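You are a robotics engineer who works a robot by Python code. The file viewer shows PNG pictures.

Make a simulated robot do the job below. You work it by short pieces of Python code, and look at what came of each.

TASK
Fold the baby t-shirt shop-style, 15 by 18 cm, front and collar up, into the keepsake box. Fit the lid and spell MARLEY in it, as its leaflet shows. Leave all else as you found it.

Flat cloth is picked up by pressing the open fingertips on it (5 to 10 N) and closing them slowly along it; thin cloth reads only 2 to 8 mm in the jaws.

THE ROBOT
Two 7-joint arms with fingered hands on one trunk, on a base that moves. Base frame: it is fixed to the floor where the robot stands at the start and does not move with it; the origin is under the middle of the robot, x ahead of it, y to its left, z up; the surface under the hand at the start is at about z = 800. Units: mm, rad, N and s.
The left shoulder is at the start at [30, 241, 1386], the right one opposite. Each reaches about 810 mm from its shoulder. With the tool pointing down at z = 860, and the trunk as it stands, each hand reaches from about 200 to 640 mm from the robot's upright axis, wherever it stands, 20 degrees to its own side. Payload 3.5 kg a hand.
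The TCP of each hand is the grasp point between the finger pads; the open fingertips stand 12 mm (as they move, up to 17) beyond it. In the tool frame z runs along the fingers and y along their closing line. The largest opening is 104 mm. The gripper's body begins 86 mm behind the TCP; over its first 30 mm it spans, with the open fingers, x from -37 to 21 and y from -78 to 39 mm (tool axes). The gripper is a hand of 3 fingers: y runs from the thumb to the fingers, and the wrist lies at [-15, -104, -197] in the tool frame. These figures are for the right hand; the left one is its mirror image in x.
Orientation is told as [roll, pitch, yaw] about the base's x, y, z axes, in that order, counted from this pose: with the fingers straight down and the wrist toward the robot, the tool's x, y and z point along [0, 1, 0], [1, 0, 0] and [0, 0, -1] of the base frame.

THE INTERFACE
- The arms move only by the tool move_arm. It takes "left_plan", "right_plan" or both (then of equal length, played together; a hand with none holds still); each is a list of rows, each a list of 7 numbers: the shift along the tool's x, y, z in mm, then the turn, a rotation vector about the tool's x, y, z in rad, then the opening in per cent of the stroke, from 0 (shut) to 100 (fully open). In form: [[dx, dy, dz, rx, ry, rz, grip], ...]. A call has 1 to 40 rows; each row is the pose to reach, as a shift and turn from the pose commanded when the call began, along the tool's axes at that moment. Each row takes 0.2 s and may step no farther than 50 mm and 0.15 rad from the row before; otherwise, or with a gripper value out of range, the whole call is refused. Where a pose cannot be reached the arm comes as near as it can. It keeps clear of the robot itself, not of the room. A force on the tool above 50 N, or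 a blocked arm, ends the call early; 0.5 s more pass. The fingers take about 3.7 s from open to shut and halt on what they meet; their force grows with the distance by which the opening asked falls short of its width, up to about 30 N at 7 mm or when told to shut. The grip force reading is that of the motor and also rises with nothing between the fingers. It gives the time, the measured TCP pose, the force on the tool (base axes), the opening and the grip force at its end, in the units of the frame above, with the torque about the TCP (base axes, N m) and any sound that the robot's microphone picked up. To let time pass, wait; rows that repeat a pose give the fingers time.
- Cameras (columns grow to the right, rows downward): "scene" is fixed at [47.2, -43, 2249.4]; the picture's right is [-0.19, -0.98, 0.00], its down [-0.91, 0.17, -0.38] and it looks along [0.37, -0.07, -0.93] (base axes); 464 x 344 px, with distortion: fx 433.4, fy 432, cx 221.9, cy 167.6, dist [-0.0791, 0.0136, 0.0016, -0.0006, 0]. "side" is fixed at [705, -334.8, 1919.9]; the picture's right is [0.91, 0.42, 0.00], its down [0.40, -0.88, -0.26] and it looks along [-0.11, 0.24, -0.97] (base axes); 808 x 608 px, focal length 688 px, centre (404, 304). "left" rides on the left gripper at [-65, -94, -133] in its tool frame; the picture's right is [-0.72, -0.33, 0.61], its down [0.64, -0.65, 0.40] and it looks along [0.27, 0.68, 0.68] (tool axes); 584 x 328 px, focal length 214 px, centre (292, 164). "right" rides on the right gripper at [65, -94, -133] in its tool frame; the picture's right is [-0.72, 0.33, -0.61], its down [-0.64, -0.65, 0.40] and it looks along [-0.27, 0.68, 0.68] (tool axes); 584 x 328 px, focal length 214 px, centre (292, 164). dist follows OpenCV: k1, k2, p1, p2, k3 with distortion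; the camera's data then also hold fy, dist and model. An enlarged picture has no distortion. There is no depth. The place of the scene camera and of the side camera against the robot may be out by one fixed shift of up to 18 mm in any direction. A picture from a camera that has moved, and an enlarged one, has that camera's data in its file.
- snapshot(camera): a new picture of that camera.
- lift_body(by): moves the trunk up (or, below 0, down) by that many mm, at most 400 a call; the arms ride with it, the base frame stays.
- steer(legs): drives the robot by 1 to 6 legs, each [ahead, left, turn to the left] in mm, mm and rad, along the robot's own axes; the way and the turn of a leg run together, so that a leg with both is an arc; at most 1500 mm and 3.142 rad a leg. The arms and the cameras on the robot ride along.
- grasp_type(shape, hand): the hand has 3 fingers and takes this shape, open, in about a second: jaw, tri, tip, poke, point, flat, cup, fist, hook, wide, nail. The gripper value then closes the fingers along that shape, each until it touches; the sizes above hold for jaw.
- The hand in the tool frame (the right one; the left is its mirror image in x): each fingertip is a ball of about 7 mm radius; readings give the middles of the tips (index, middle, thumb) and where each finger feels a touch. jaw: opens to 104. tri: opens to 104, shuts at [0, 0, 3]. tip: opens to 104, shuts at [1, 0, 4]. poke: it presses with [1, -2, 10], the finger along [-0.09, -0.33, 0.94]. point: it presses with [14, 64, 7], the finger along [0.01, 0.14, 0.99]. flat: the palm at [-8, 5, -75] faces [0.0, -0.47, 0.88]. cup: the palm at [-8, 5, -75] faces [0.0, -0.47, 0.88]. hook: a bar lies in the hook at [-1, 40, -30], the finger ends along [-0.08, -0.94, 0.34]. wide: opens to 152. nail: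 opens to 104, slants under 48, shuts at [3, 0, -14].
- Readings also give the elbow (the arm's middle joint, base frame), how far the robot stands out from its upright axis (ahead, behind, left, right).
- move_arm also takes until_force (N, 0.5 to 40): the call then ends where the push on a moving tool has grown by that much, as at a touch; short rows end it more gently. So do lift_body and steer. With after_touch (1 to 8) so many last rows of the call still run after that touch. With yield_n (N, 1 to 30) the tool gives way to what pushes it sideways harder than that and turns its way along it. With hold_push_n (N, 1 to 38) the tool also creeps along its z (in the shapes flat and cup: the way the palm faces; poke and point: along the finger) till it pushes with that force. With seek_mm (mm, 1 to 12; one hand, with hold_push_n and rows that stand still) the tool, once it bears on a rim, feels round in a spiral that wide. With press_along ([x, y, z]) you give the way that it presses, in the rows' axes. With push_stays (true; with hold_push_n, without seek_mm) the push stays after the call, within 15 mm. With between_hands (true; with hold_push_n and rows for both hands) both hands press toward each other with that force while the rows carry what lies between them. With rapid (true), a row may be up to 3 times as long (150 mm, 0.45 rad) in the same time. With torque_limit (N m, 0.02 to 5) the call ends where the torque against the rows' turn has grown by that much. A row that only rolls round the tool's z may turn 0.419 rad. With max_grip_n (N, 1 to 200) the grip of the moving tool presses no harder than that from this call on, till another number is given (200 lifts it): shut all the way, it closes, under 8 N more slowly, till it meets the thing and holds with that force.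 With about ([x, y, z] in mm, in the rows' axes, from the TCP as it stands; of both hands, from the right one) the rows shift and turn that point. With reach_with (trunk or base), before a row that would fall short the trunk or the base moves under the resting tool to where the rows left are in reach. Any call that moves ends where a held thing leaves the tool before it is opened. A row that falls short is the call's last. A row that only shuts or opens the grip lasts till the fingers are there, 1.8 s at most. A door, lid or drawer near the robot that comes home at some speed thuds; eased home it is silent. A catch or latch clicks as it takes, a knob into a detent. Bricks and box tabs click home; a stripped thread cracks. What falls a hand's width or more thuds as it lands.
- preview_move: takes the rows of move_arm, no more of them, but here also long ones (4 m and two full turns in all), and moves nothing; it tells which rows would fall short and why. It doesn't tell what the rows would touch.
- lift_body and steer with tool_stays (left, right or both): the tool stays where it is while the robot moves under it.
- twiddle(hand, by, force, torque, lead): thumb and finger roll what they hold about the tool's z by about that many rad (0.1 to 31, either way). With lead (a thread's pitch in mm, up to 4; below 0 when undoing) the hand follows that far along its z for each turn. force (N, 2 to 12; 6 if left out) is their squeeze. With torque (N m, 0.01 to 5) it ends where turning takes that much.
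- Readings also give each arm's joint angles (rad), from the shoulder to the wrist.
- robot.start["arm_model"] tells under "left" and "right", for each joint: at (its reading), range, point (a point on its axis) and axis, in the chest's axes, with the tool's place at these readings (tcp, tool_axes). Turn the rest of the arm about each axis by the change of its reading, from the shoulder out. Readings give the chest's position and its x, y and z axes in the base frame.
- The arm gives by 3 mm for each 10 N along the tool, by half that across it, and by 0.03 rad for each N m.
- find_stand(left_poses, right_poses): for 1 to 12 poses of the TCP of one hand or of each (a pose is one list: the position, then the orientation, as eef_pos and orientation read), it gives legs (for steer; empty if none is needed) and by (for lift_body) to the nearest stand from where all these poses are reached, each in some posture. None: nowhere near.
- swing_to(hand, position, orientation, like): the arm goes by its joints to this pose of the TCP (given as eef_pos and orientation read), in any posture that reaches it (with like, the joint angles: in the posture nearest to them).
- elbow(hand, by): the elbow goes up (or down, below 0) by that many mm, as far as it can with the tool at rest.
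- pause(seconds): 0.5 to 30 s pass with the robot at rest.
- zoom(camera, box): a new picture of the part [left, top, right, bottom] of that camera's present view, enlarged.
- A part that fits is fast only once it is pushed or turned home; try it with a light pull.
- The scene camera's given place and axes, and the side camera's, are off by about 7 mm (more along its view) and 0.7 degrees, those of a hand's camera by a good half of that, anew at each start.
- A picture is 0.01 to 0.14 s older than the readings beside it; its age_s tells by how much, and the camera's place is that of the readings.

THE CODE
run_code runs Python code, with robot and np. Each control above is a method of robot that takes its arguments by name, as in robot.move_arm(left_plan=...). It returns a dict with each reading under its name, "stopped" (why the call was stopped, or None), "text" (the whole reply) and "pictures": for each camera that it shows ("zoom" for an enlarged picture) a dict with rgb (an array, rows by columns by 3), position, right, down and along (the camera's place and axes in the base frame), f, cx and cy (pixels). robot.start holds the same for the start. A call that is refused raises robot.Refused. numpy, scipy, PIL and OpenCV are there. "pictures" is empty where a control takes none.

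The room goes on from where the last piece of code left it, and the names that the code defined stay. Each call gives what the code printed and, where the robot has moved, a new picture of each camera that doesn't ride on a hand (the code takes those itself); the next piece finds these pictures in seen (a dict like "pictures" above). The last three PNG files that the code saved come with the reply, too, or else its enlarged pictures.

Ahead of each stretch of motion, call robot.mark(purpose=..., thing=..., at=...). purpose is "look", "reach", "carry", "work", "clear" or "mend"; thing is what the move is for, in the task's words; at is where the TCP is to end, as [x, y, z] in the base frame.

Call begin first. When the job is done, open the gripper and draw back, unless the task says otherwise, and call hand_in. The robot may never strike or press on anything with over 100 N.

Request:
begin()

```text
The code runs in /workdir/runs/start0.
clock: 0.0
left_eef_pos: [409.8, -6.6, 1025.0]
left_orientation: [0.0, 0.0, -0.002]
left_contact_force: [0.0, 0.0, 0.0]
left_wrist_torque: [0.0, 0.0, 0.0]
left_finger_gap: 103.5
left_grasp_force: 0.0
left_shape: jaw
left_fingertips: [[-6.2, 58.2, 2.8], [11.1, 58.3, 4.0], [-0.5, -59.0, 1.6]]
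left_joint angles: [0.466, 0.052, -0.939, 1.85, -0.138, -1.681, 0.916]
left_elbow: [174.0, 233.0, 1120.0]
right_eef_pos: [300.0, -332.4, 947.5]
right_orientation: [-0.002, 0.0, 0.002]
right_contact_force: [0.0, 0.0, 0.0]
right_wrist_torque: [0.0, 0.0, 0.0]
right_finger_gap: 103.5
right_grasp_force: 0.1
right_shape: jaw
right_fingertips: [[5.9, 57.8, 3.1], [-10.8, 59.7, 4.0], [-0.5, -59.5, 1.8]]
right_joint angles: [-0.497, 0.403, 0.183, 2.213, 0.372, -1.059, 0.115]
right_elbow: [-84.0, -364.0, 1134.0]
trunk travel left (down, up): [-481.0, 273.0]
robot x, y, heading: [1.1, 3.1, -0.004]
stands out: [490.0, 240.0, 310.0, 430.0]
chest position: [10.2, 0.0, 1386.9]
chest axes: [[0.9996, 0.0, -0.0282], [0.0, 1.0, 0.0], [0.0282, 0.0, 0.9996]]
at 0 s; pictures: scene, side
```

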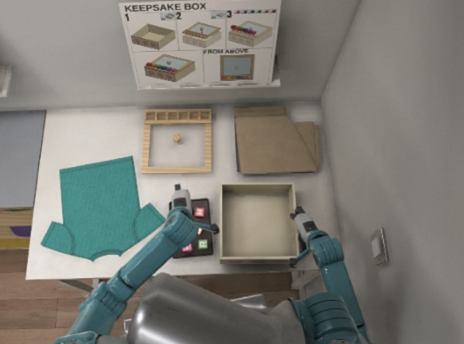

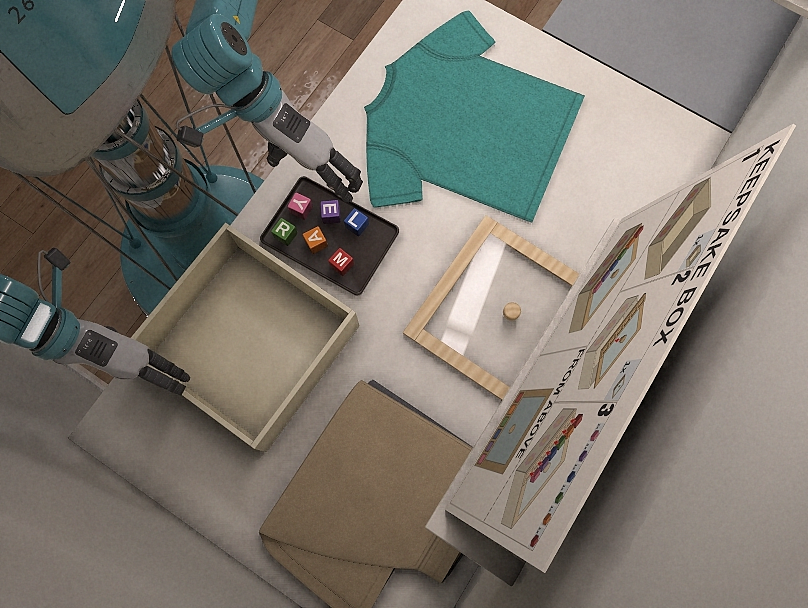

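```python
from PIL import Image
import json
print(robot.start.keys())
for k,p in robot.start['pictures'].items():
    print(k,{a:(b if a!='rgb' else b.shape) for a,b in p.items()})
def save(p,name):
    Image.fromarray(p['rgb'].astype(np.uint8)).save(name)
z=robot.zoom(camera='scene',box=[110,0,290,100]); save(z['pictures']['zoom'],'a.png')
print({a:(b if a!='rgb' else b.shape) for a,b in z['pictures']['zoom'].items()})
z=robot.zoom(camera='side',box=[420,120,808,600]); save(z['pictures']['zoom'],'b.png')
z=robot.zoom(camera='scene',box=[20,90,340,290]); save(z['pictures']['zoom'],'c.png')
```

```text
dict_keys(['stopped', 'text', 'clock', 'left_eef_pos', 'left_orientation', 'left_contact_force', 'left_wrist_torque', 'left_finger_gap', 'left_grasp_force', 'left_shape', 'left_fingertips', 'left_joint angles', 'left_elbow', 'right_eef_pos', 'right_orientation', 'right_contact_force', 'right_wrist_torque', 'right_finger_gap', 'right_grasp_force', 'right_shape', 'right_fingertips', 'right_joint angles', 'right_elbow', 'trunk travel left (down, up)', 'robot x, y, heading', 'stands out', 'chest position', 'chest axes', 'pictures', 'arm_model'])
scene {'position': array([  47.2,  -43. , 2249.4]), 'right': array([-0.1887, -0.982 ,  0.    ]), 'down': array([-0.9084,  0.1746, -0.3798]), 'along': array([ 0.373 , -0.0717, -0.9251]), 'f': 433.4, 'cx': 221.9, 'cy': 167.6, 'fy': 432.0, 'dist': array([-0.0791,  0.0136,  0.0016, -0.0006,  0.    ]), 'model': 'radial', 'age_s': 0.123, 'rgb': (344, 464, 3)}
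right {'position': array([ 206.1, -267.2, 1080.2]), 'right': array([ 0.3273, -0.718 ,  0.6143]), 'down': array([-0.6522, -0.6421, -0.4029]), 'along': array([ 0.6837, -0.2687, -0.6785]), 'f': 214.5, 'cx': 292.0, 'cy': 164.0, 'age_s': 0.11, 'rgb': (328, 584, 3)}
left {'position': array([ 314.4,  -72.4, 1158.4]), 'right': array([-0.327 , -0.7189, -0.6133]), 'down': array([-0.6522,  0.6414, -0.4042]), 'along': array([ 0.6839,  0.2678, -0.6787]), 'f': 214.5, 'cx': 292.0, 'cy': 164.0, 'age_s': 0.117, 'rgb': (328, 584, 3)}
side {'position': array([ 705. , -334.8, 1919.9]), 'right': array([0.9078, 0.4194, 0.    ]), 'down': array([ 0.4048, -0.8761, -0.2619]), 'along': array([-0.1099,  0.2378, -0.9651]), 'f': 688.4, 'cx': 404.0, 'cy': 304.0, 'age_s': 0.122, 'rgb': (608, 808, 3)}
{'position': array([  47.2,  -43. , 2249.4]), 'right': array([-0.1887, -0.982 ,  0.    ]), 'down': array([-0.9084,  0.1746, -0.3798]), 'along': array([ 0.373 , -0.0717, -0.9251]), 'f': 1098.4, 'cx': 288.6, 'cy': 477.4, 'age_s': 0.123, 'rgb': (348, 464, 3)}
at 0 s; pictures: a.png, b.png, c.png
```

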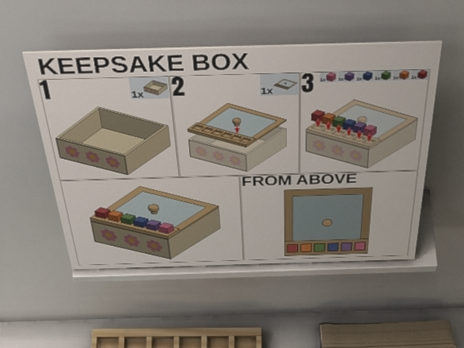

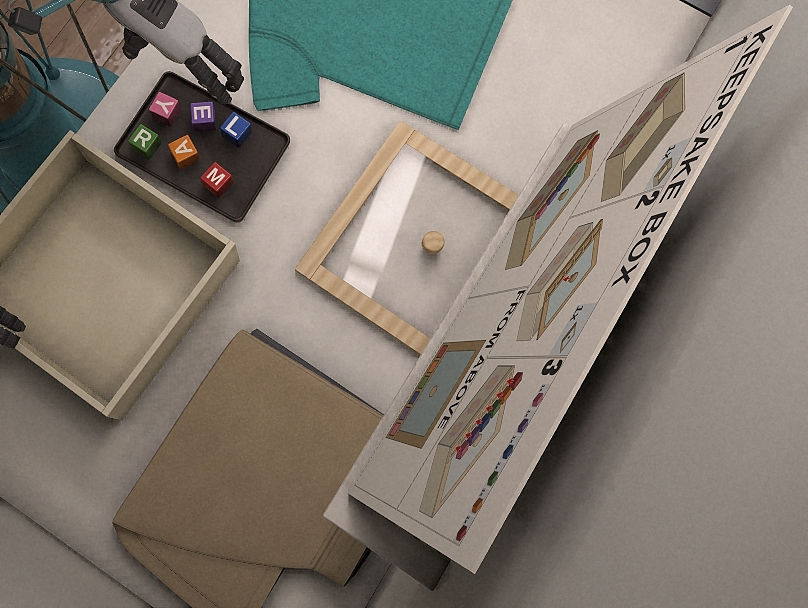

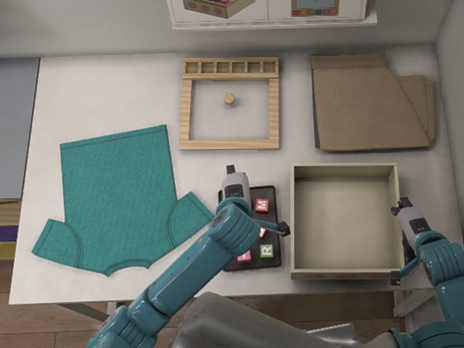

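```python
def zm(cam,box,name=None,scale=1):
    z=robot.zoom(camera=cam,box=box)['pictures']['zoom']
    if name:
        im=Image.fromarray(z['rgb'].astype(np.uint8))
        if scale!=1: im=im.resize((int(im.width*scale),int(im.height*scale)),Image.LANCZOS)
        im.save(name)
    return z
zm('scene',[120,5,200,65],'a.png',2)
zm('scene',[200,5,280,65],'b.png',2)
zm('scene',[200,40,280,100],'c.png',2)
```

```text
at 0 s; pictures: a.png, b.png, c.png
```

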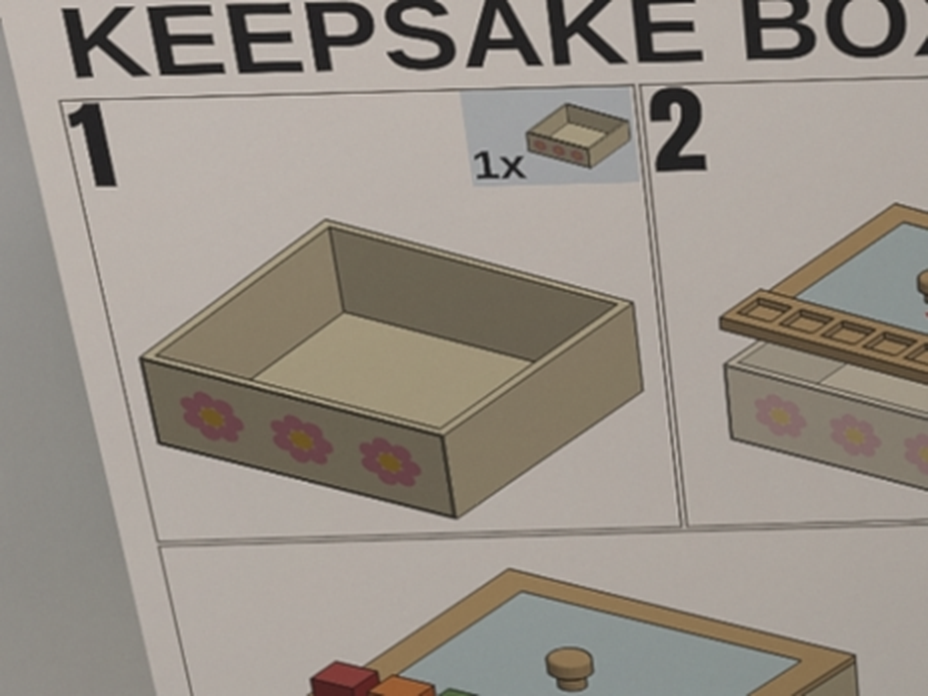

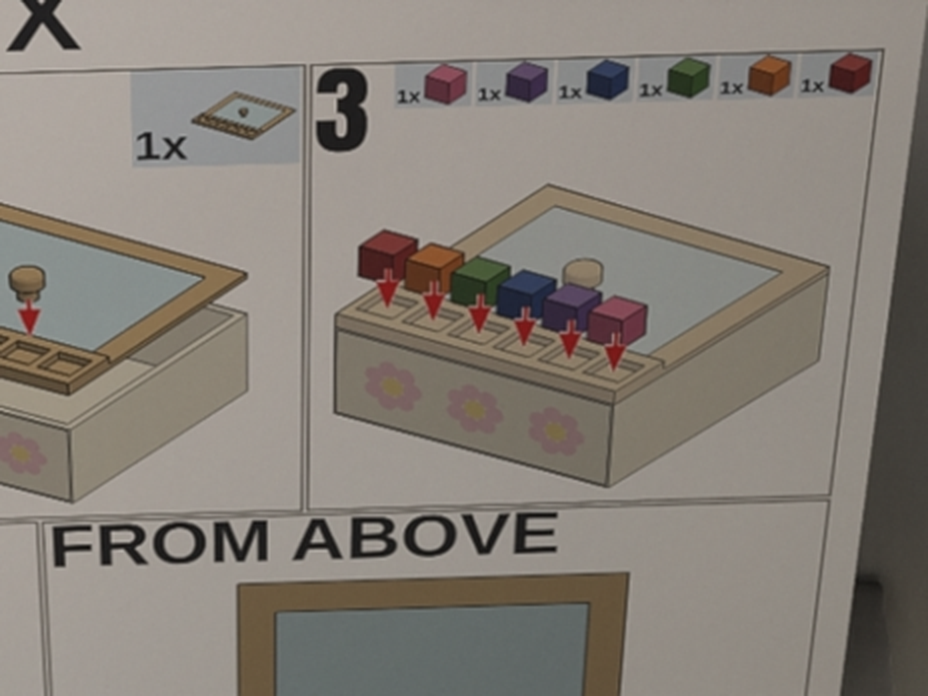

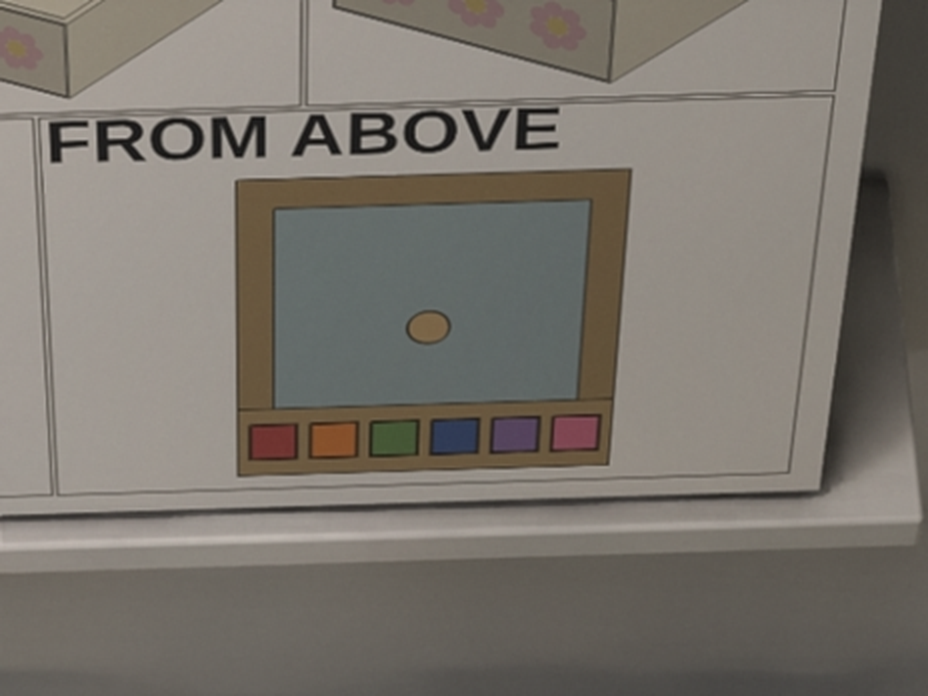

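```python
zm('scene',[125,40,205,100],'a.png',2)
for c,n in (('left','b.png'),('right','c.png')):
    p=robot.snapshot(camera=c)['pictures'][c]
    Image.fromarray(p['rgb'].astype(np.uint8)).resize((1168,656),Image.LANCZOS).save(n)
```

```text
at 0 s; pictures: a.png, b.png, c.png
```

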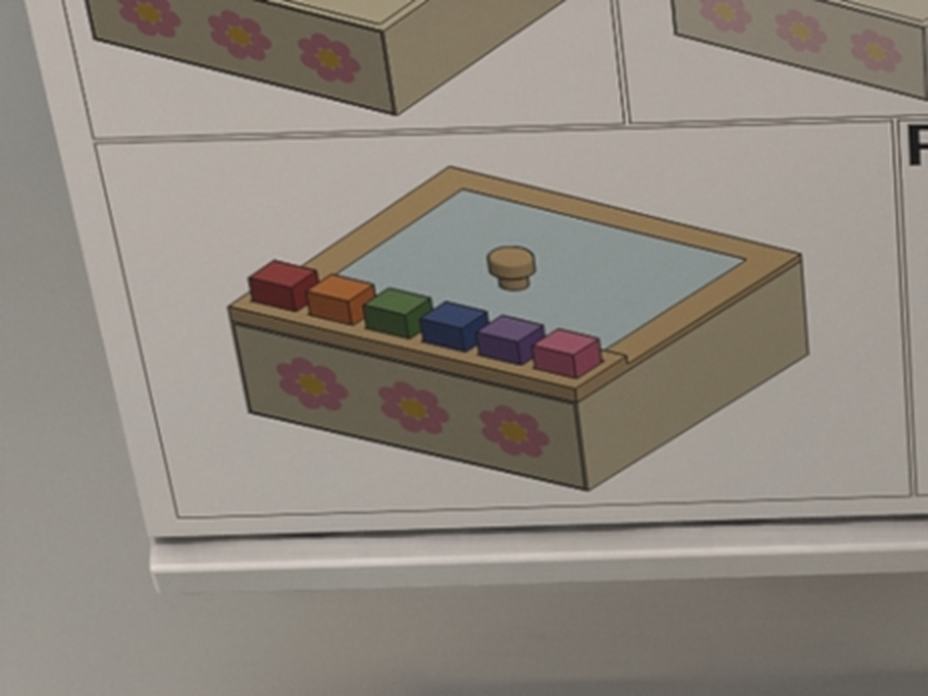

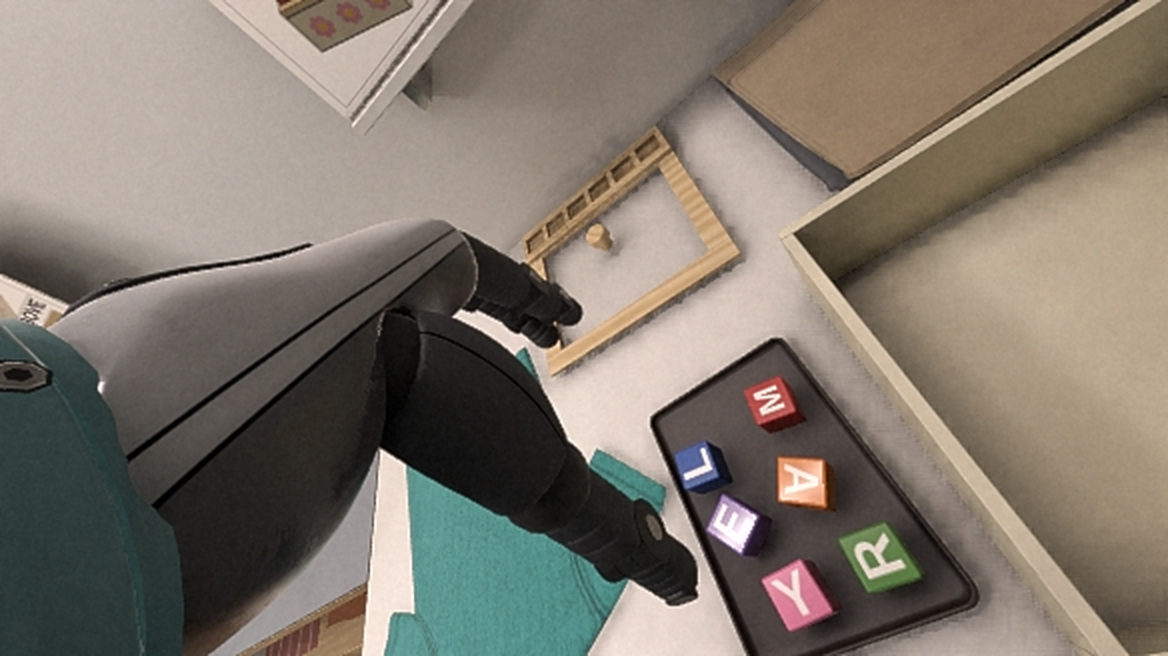

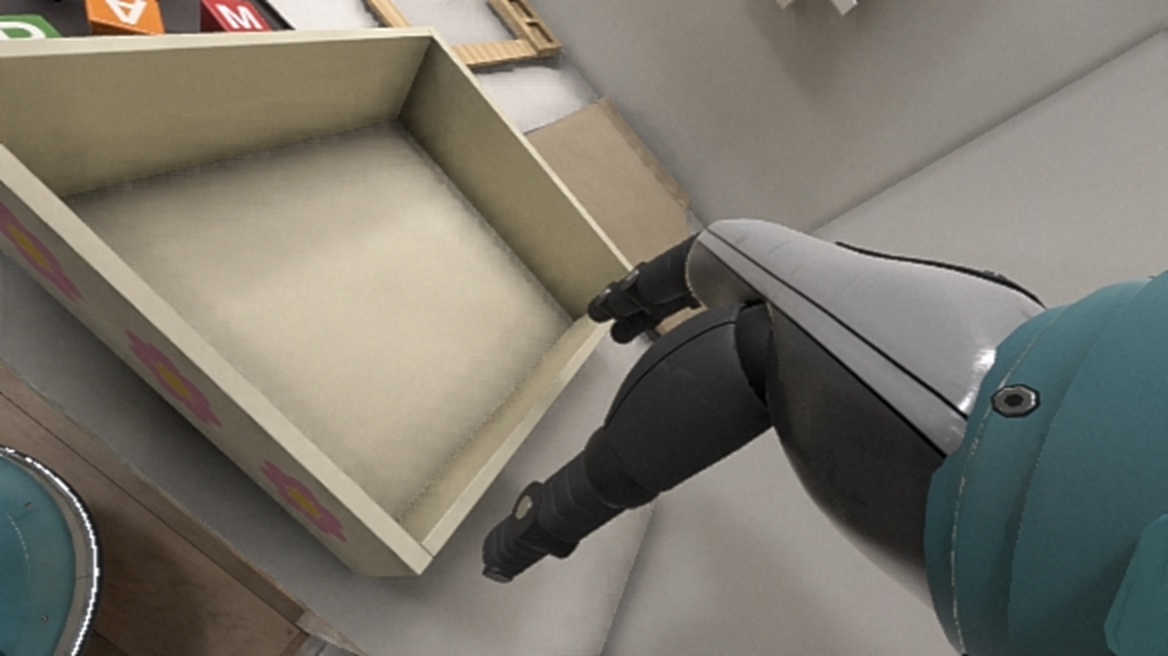

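```python
zm('side',[340,0,620,230],'a.png',1.5)
zm('side',[345,40,445,130],'b.png',1.2)
zm('scene',[35,150,175,270],'c.png',2.5)
```

```text
at 0 s; pictures: a.png, b.png, c.png
```

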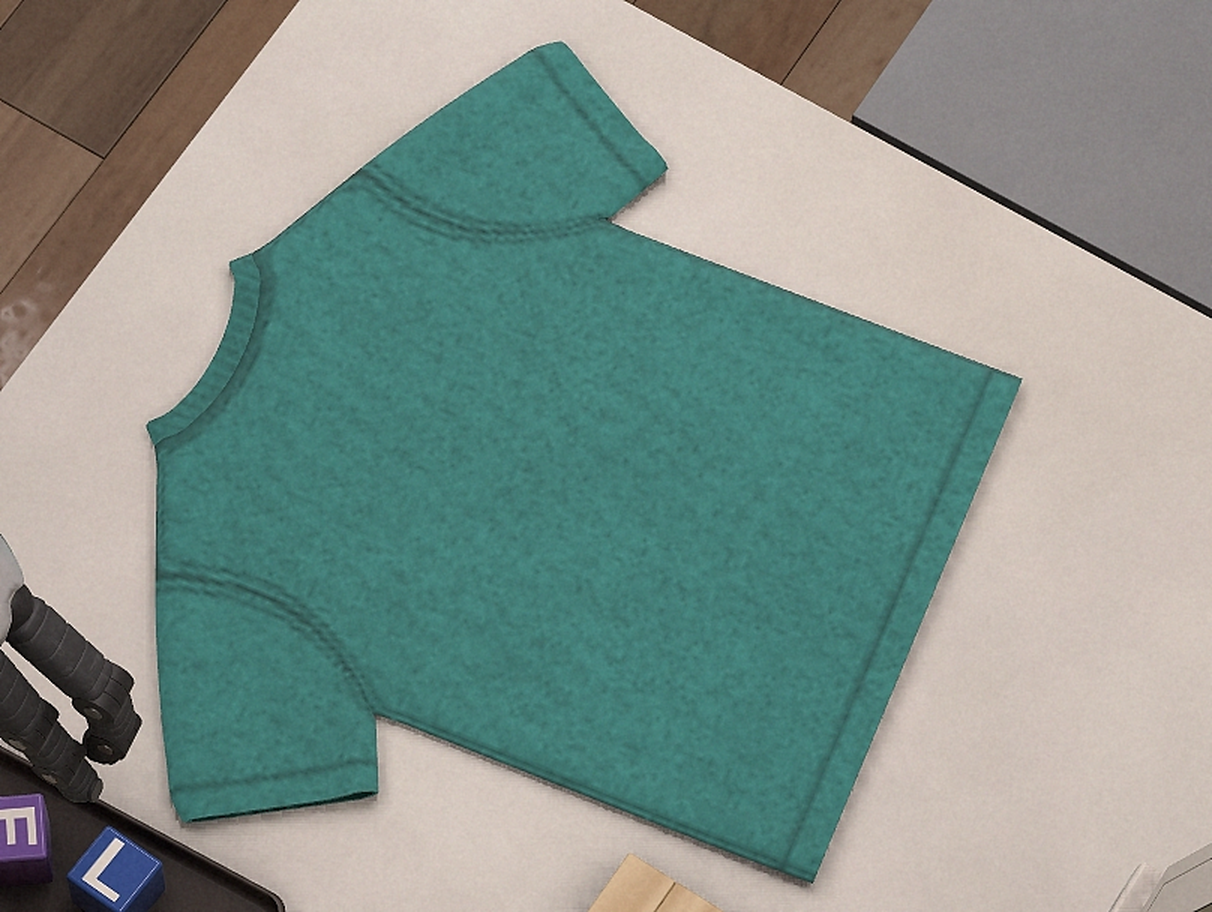

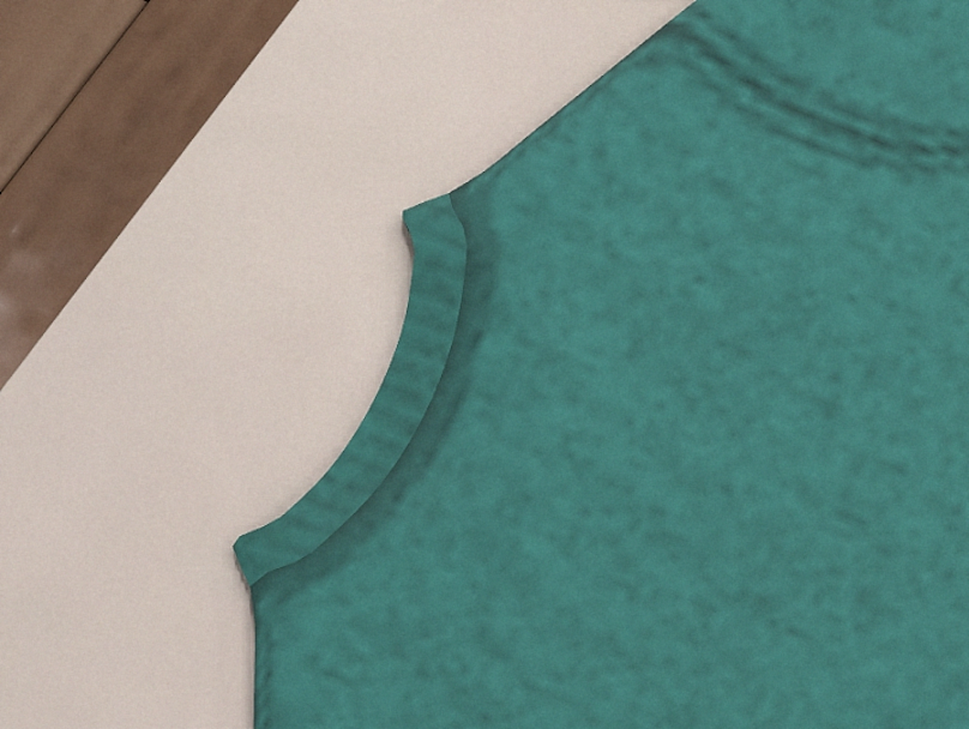

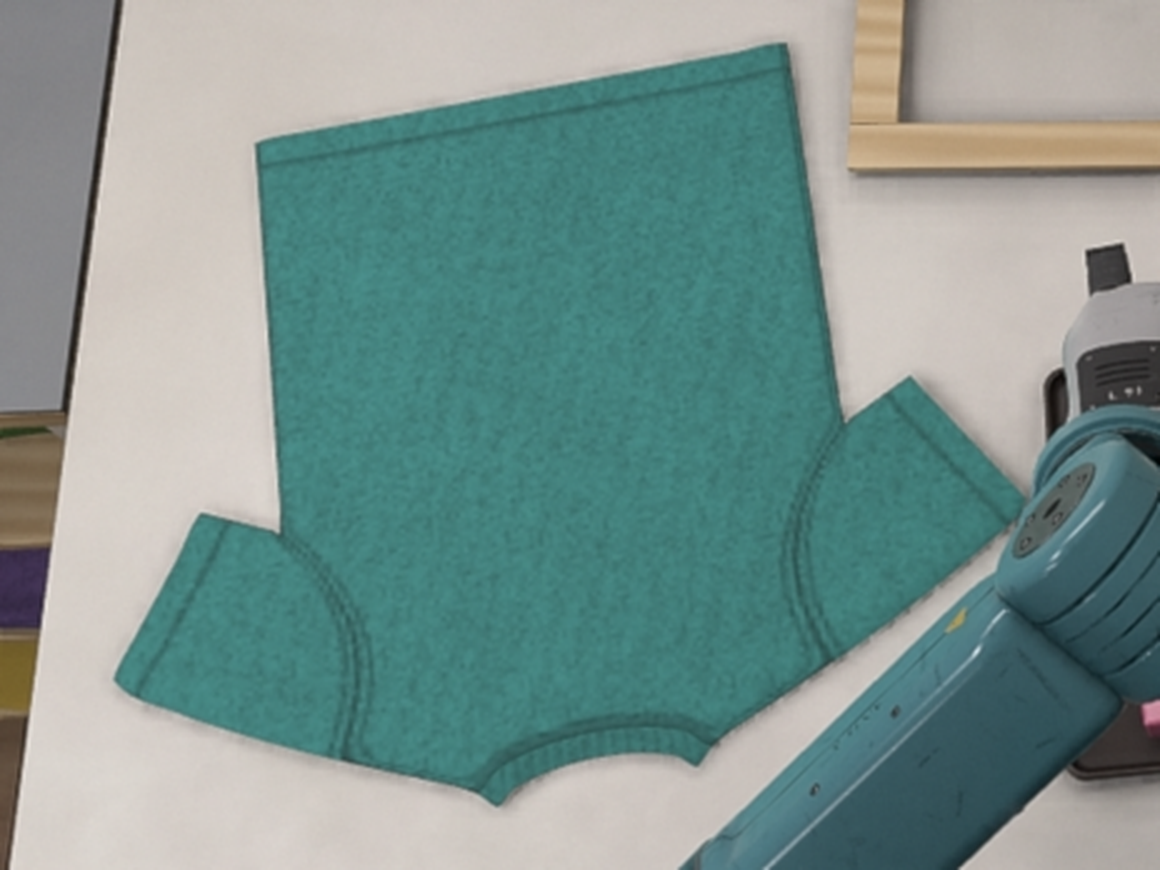

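```python
import cv2
np.set_printoptions(precision=1,suppress=True,linewidth=150)
def ray(p,u,v):
    if 'dist' in p and p.get('dist') is not None:
        K=np.array([[p['f'],0,p['cx']],[0,p.get('fy',p['f']),p['cy']],[0,0,1]])
        x,y=cv2.undistortPoints(np.array([[[u,v]]],float),K,np.array(p['dist']))[0,0]
    else:
        x=(u-p['cx'])/p['f']; y=(v-p['cy'])/p['f']
    d=np.array(p['along'])+x*np.array(p['right'])+y*np.array(p['down'])
    return np.array(p['position'],float),d/np.linalg.norm(d)
def bp(p,u,v,z):
    o,d=ray(p,u,v); return o+d*(z-o[2])/d[2]
def proj(p,X):
    X=np.array(X,float)-np.array(p['position'])
    zc=X@np.array(p['along'])
    return np.array([p['cx']+p['f']*(X@np.array(p['right']))/zc,p['cy']+p['f']*(X@np.array(p['down']))/zc])
def tri(obs):
    A=np.zeros((3,3));b=np.zeros(3)
    R=[ray(*o) for o in obs]
    for o,d in R:
        M=np.eye(3)-np.outer(d,d);A+=M;b+=M@o
    X=np.linalg.solve(A,b)
    return X,[float(np.linalg.norm(np.cross(X-o,d))) for o,d in R]
zs=zm('side',[340,0,620,230]); zc=zm('scene',[35,150,175,270])
pts={'hemL':((1021,379),(256,144)),'hemR':((813,883),(787,43)),'pitL':((611,221),(281,533)),'pitR':((377,714),(844,423)),
'slvL_low':((667,167),(201,513)),'slvL_top':((560,41),(114,684)),'slvR_low':((377,793),(912,376)),'slvR_top':((181,822),(1030,503)),
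'neckL':((230,263),(499,806)),'neckR':((147,427),(698,767)),'shL':((362,168),(344,760)),'shR':((156,578),(832,660))}
for k,(a,b) in pts.items():
    a=np.array(a)/1.5;b=np.array(b)/2.5
    print(k,bp(zs,*a,803),bp(zc,*b,803),tri([(zs,*a),(zc,*b)]))
print(robot.start['arm_model'])
```

```text
hemL [712.3 438.3 803. ] [733.4 426.9 803. ] (array([713. , 412.4, 843.1]), [1.8063836579521209, 1.8063836579522377])
hemR [718.6 166.6 803. ] [738.4 156.4 803. ] (array([718.7, 150. , 842.6]), [1.1846432878578215, 1.184643287857897])
pitL [507.4 436.  803. ] [527.1 424.7 803. ] (array([514.4, 412. , 839.3]), [1.072192584065372, 1.0721925840656303])
pitR [511.9 160.  803. ] [530.8 151.7 803. ] (array([518.5, 145.9, 837.5]), [1.3475601386963008, 1.3475601386961826])
slvL_low [520.  474.1 803. ] [544.4 462.1 803. ] (array([528.1, 445.2, 846.1]), [2.2006819492855487, 2.2006819492855825])
slvL_top [446.3 516.9 803. ] [468.2 505.9 803. ] (array([455.9, 489.9, 841. ]), [1.825715180713882, 1.8257151807139156])
slvR_low [527.6 125.3 803. ] [548.4 116.1 803. ] (array([534.3, 110.7, 841.5]), [1.3220383198403591, 1.3220383198403043])
slvR_top [454.9  76.5 803. ] [473.8  68.2 803. ] (array([463.1,  64.7, 837.6]), [0.97441780729255, 0.9744178072926383])
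neckL [354.5 340.5 803. ] [376.4 331.6 803. ] (array([366.9, 320.2, 839.8]), [2.041519515178194, 2.0415195151783356])
neckR [356.6 246.5 803. ] [377.  238.7 803. ] (array([368.1, 230.4, 837.5]), [1.8781025070435347, 1.8781025070435702])
shL [389.3 413.1 803. ] [411.6 401.2 803. ] (array([400.9, 388. , 842.3]), [1.2514005188592499, 1.2514005188591555])
shR [393.5 179.1 803. ] [415.5 171.2 803. ] (array([404.8, 163.8, 840.5]), [2.10098027843324, 2.1009802784330596])
{'left': {'at': [0.4653, 0.05253, -0.93881, 1.84953, -0.1384, -1.68128, 0.91665], 'range': [[-1.15192, 2.96706], [-0.40143, 2.56563], [-2.56563, 2.56563], [0.03491, 2.51327], [-2.86234, 2.86234], [-2.00713, 2.00713], [-3.00197, 3.00197]], 'point': [[20.0, 173.5, 0.0], [20.0, 240.5, 0.0], [60.5, 245.3, -80.8], [170.8, 233.2, -262.6], [223.4, 158.0, -244.2], [299.6, 8.6, -156.3], [334.0, 8.6, -199.3]], 'axis': [[0.0, -1.0, 0.0], [0.8937, 0.0, 0.4487], [-0.448, -0.0525, 0.8925], [-0.7072, -0.5899, -0.3897], [-0.4025, 0.7891, -0.464], [-0.6202, -0.6079, -0.4958], [-0.6248, 0.0006, 0.7808]], 'slides': [False, False, False, False, False, False, False], 'tcp': [409.7, -6.6, -350.5], 'tool_axes': [[0.0009, 1.0, 0.0], [0.9996, -0.0009, 0.029], [0.029, 0.0, -0.9996]]}, 'right': {'at': [-0.49812, 0.40335, 0.18256, 2.21343, 0.37158, -1.05907, 0.11537], 'range': [[-1.15192, 2.96706], [-0.40143, 2.56563], [-2.56563, 2.56563], [0.03491, 2.51327], [-2.86234, 2.86234], [-2.00713, 2.00713], [-3.00197, 3.00197]], 'point': [[20.0, -173.5, 0.0], [20.0, -240.5, 0.0], [-19.8, -276.0, -73.1], [-86.7, -363.7, -255.4], [6.1, -366.5, -266.9], [192.0, -347.3, -236.9], [226.4, -347.3, -279.9]], 'axis': [[0.0, -1.0, 0.0], [-0.8785, 0.0, 0.4778], [-0.4394, -0.3925, -0.808], [0.025, -0.9045, 0.4258], [0.9822, 0.1016, 0.1583], [0.091, -0.9932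, 0.0733], [0.6245, -0.0004, -0.7811]], 'slides': [False, False, False, False, False, False, False], 'tcp': [302.1, -332.4, -431.1], 'tool_axes': [[-0.0011, 1.0, -0.0014], [0.9996, 0.0011, 0.0287], [0.0287, -0.0014, -0.9996]]}}
at 0 s; pictures: 014_zoom.png, 015_zoom.png
```

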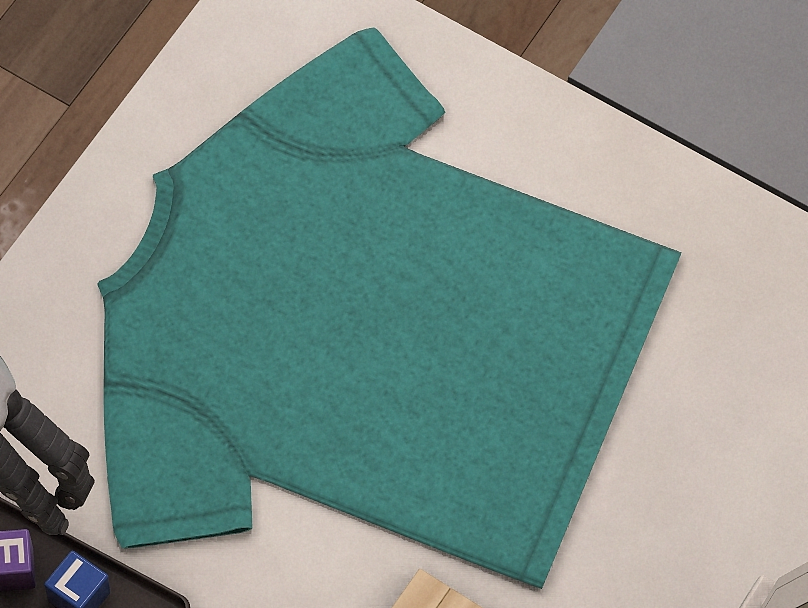

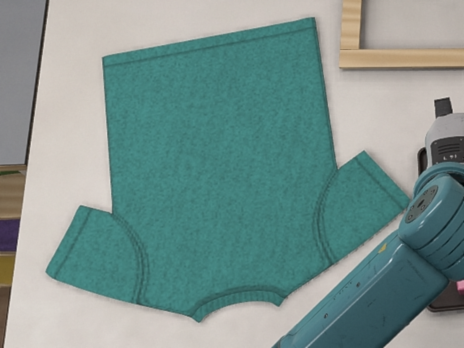

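```python
Z={}
Z['side_box']=zm('side',[100,160,420,460],'a.png',1.5)
Z['side_lid']=zm('side',[390,200,600,410],'b.png',1.5)
Z['scene_box']=zm('scene',[160,170,320,280],'c.png',2.5)
for k,p in Z.items(): print(k,p['f'],p['cx'],p['cy'],p['rgb'].shape)
```

```text
side_box 1395.1 695.8 291.8 (608, 808, 3)
side_lid 1993.0 140.5 301.1 (608, 808, 3)
scene_box 1247.5 179.0 6.9 (348, 464, 3)
at 0 s; pictures: a.png, b.png, c.png
```

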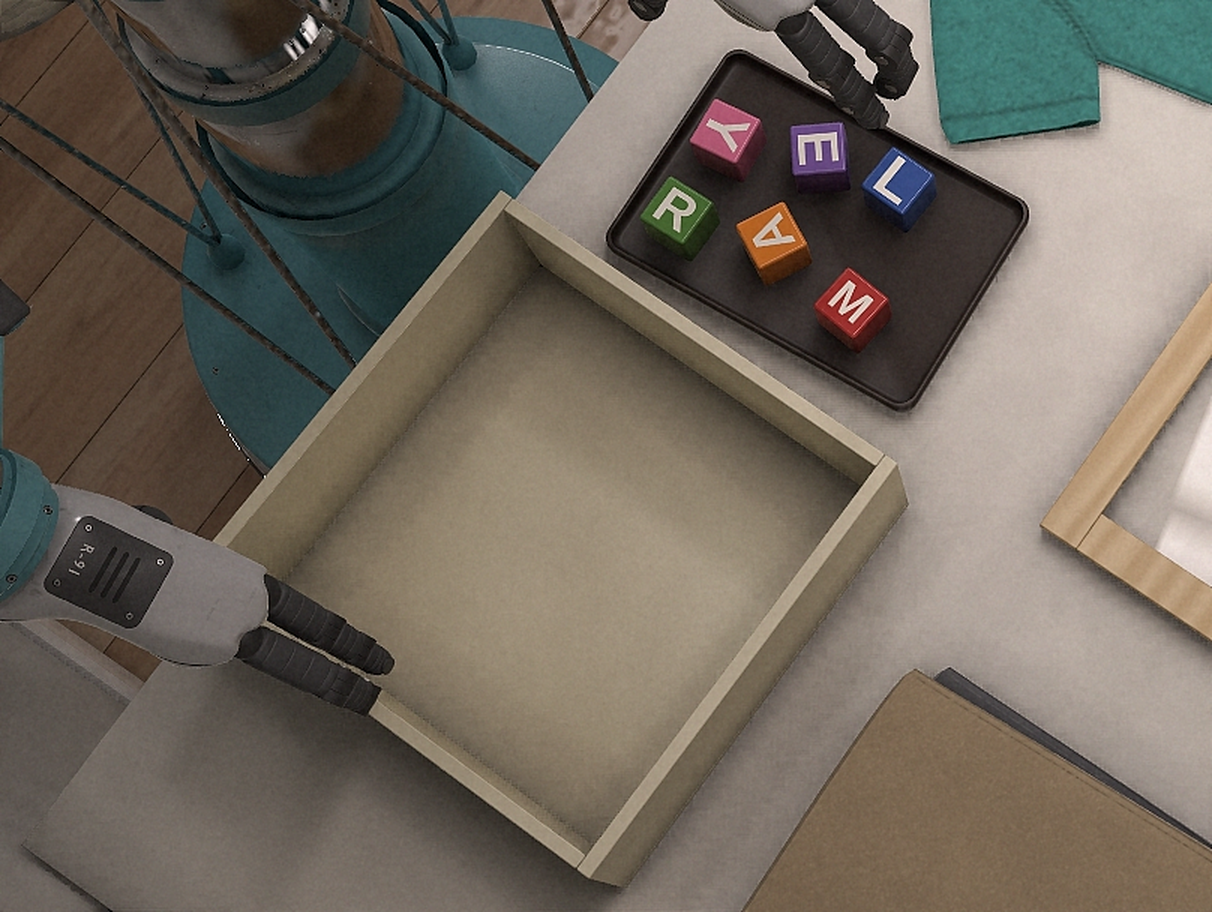

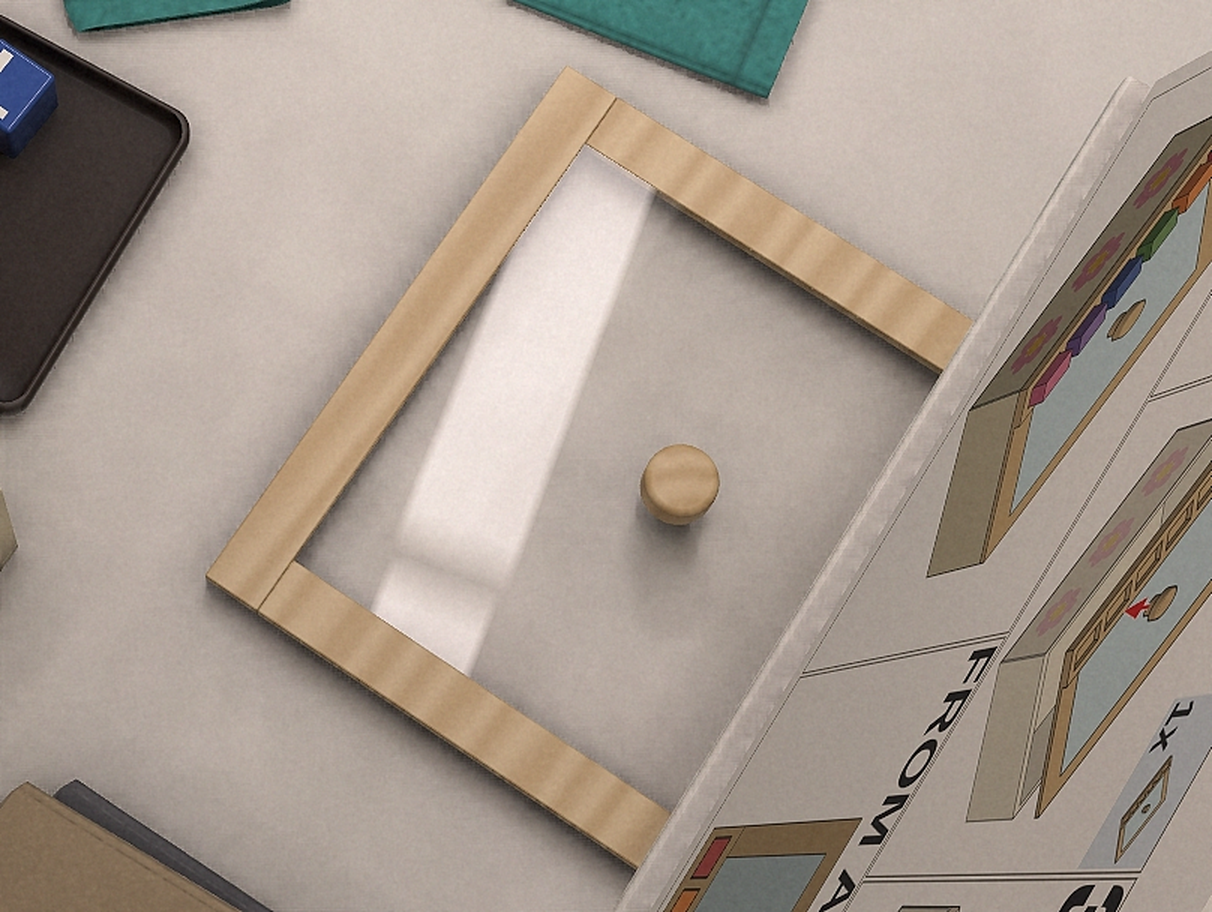

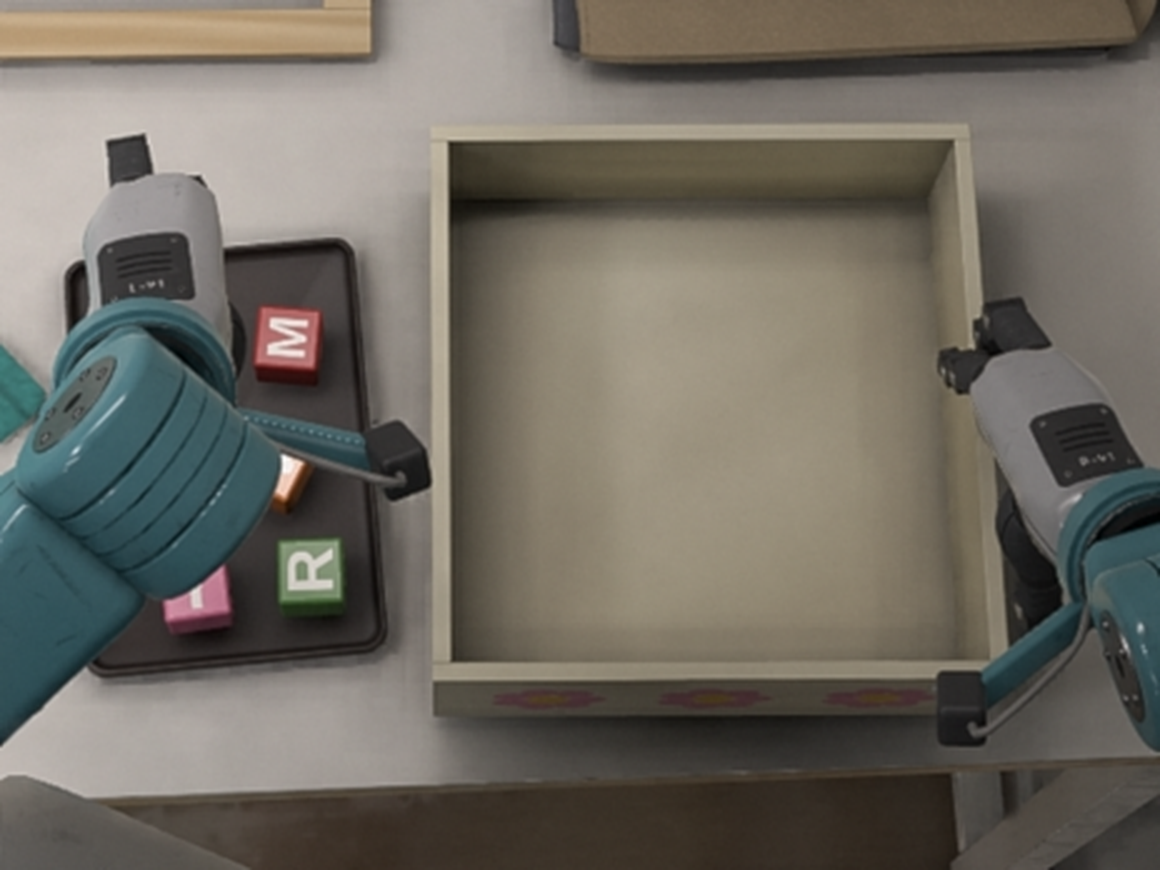

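```python
Z['L1']=zm('left',[230,40,430,200],'a.png',2)
Z['L2']=zm('left',[290,150,584,328],'b.png',2)
Z['scene_lid']=zm('scene',[130,95,230,185],'c.png',2.5)
for k,p in Z.items(): print(k,p['f'],p['cx'],p['cy'],p['rgb'].shape)
```

```text
side_box 1395.1 695.8 291.8 (608, 808, 3)
side_lid 1993.0 140.5 301.1 (608, 808, 3)
scene_box 1247.5 179.0 6.9 (348, 464, 3)
L1 439.7 214.1 254.2 (328, 584, 3)
L2 395.2 45.9 25.8 (328, 584, 3)
scene_lid 1661.2 393.6 281.0 (348, 464, 3)
at 0 s; pictures: a.png, b.png, c.png
```

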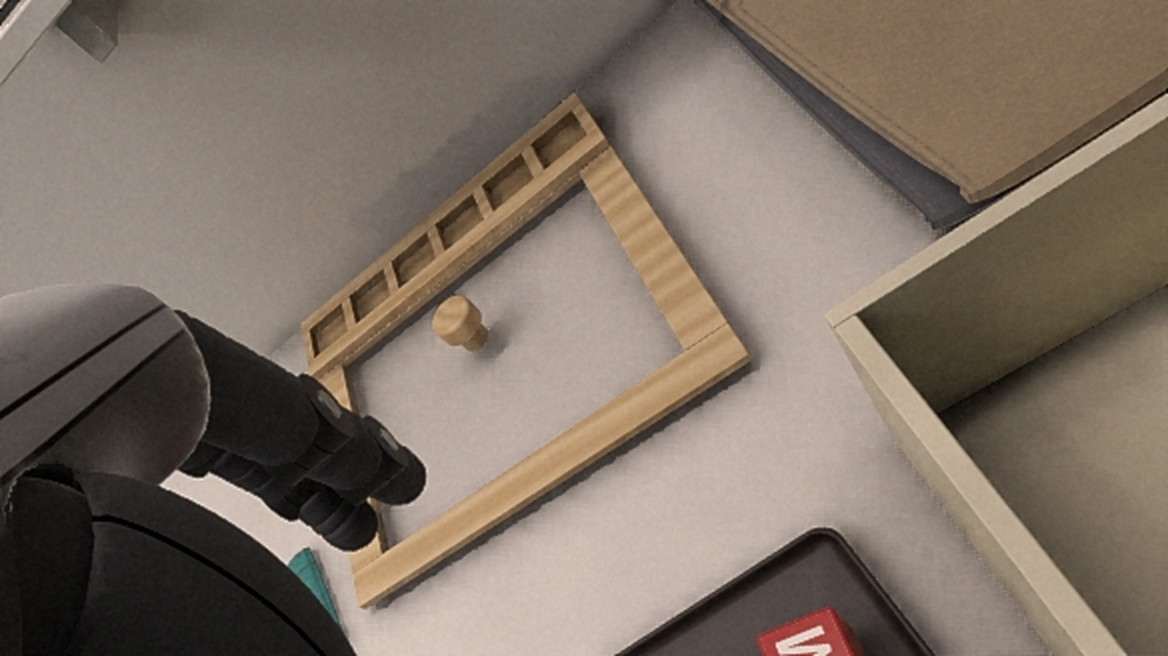

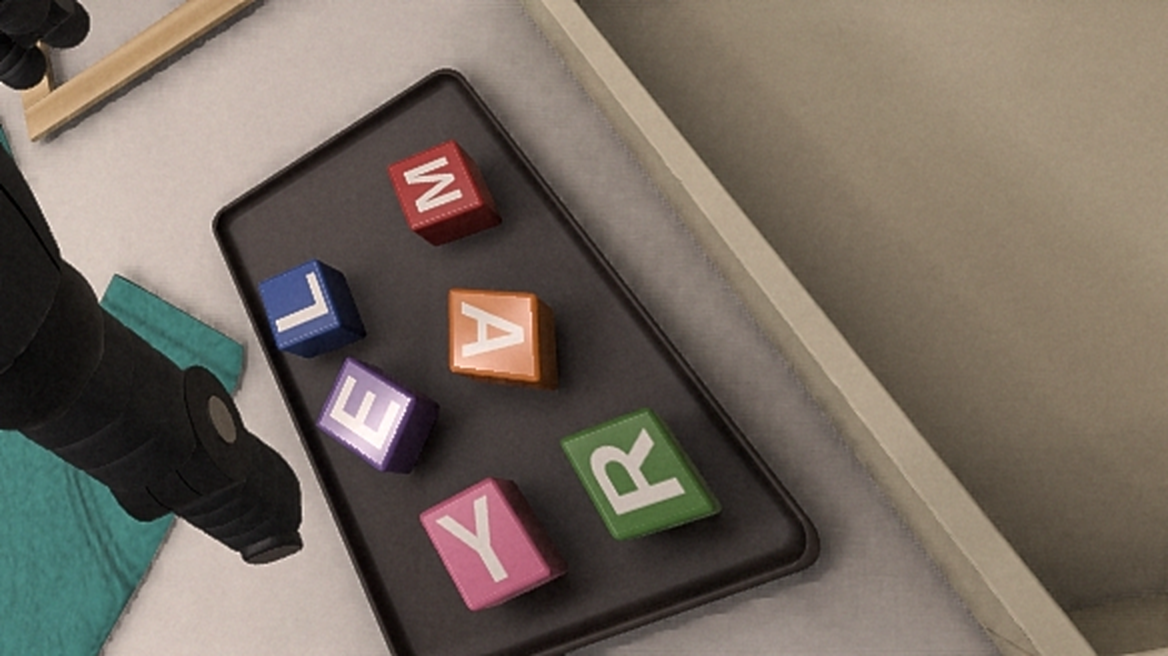

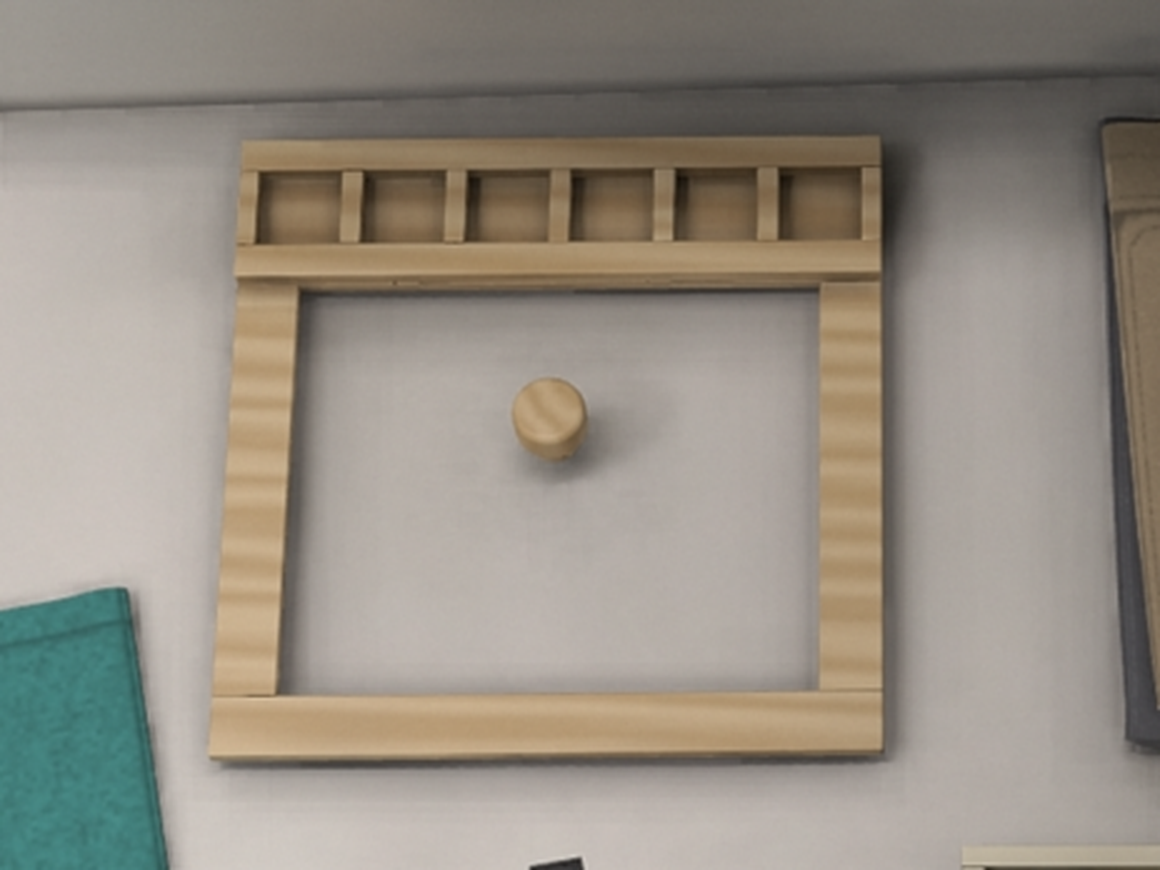

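```python
Z['R1']=zm('right',[0,0,300,170],'a.png',2)
Z['R2']=zm('right',[100,130,400,310],'b.png',2)
Z['side_L']=zm('side',[240,110,380,215],'c.png',1.2)
for k,p in Z.items(): print(k,p['f'],p['cx'],p['cy'],p['rgb'].shape)
```

```text
side_box 1395.1 695.8 291.8 (608, 808, 3)
side_lid 1993.0 140.5 301.1 (608, 808, 3)
scene_box 1247.5 179.0 6.9 (348, 464, 3)
L1 439.7 214.1 254.2 (328, 584, 3)
L2 395.2 45.9 25.8 (328, 584, 3)
scene_lid 1661.2 393.6 281.0 (348, 464, 3)
R1 413.8 563.4 316.4 (328, 584, 3)
R2 390.9 368.5 62.0 (328, 584, 3)
side_L 3972.9 946.5 1120.7 (608, 808, 3)
at 0 s; pictures: a.png, b.png, c.png
```

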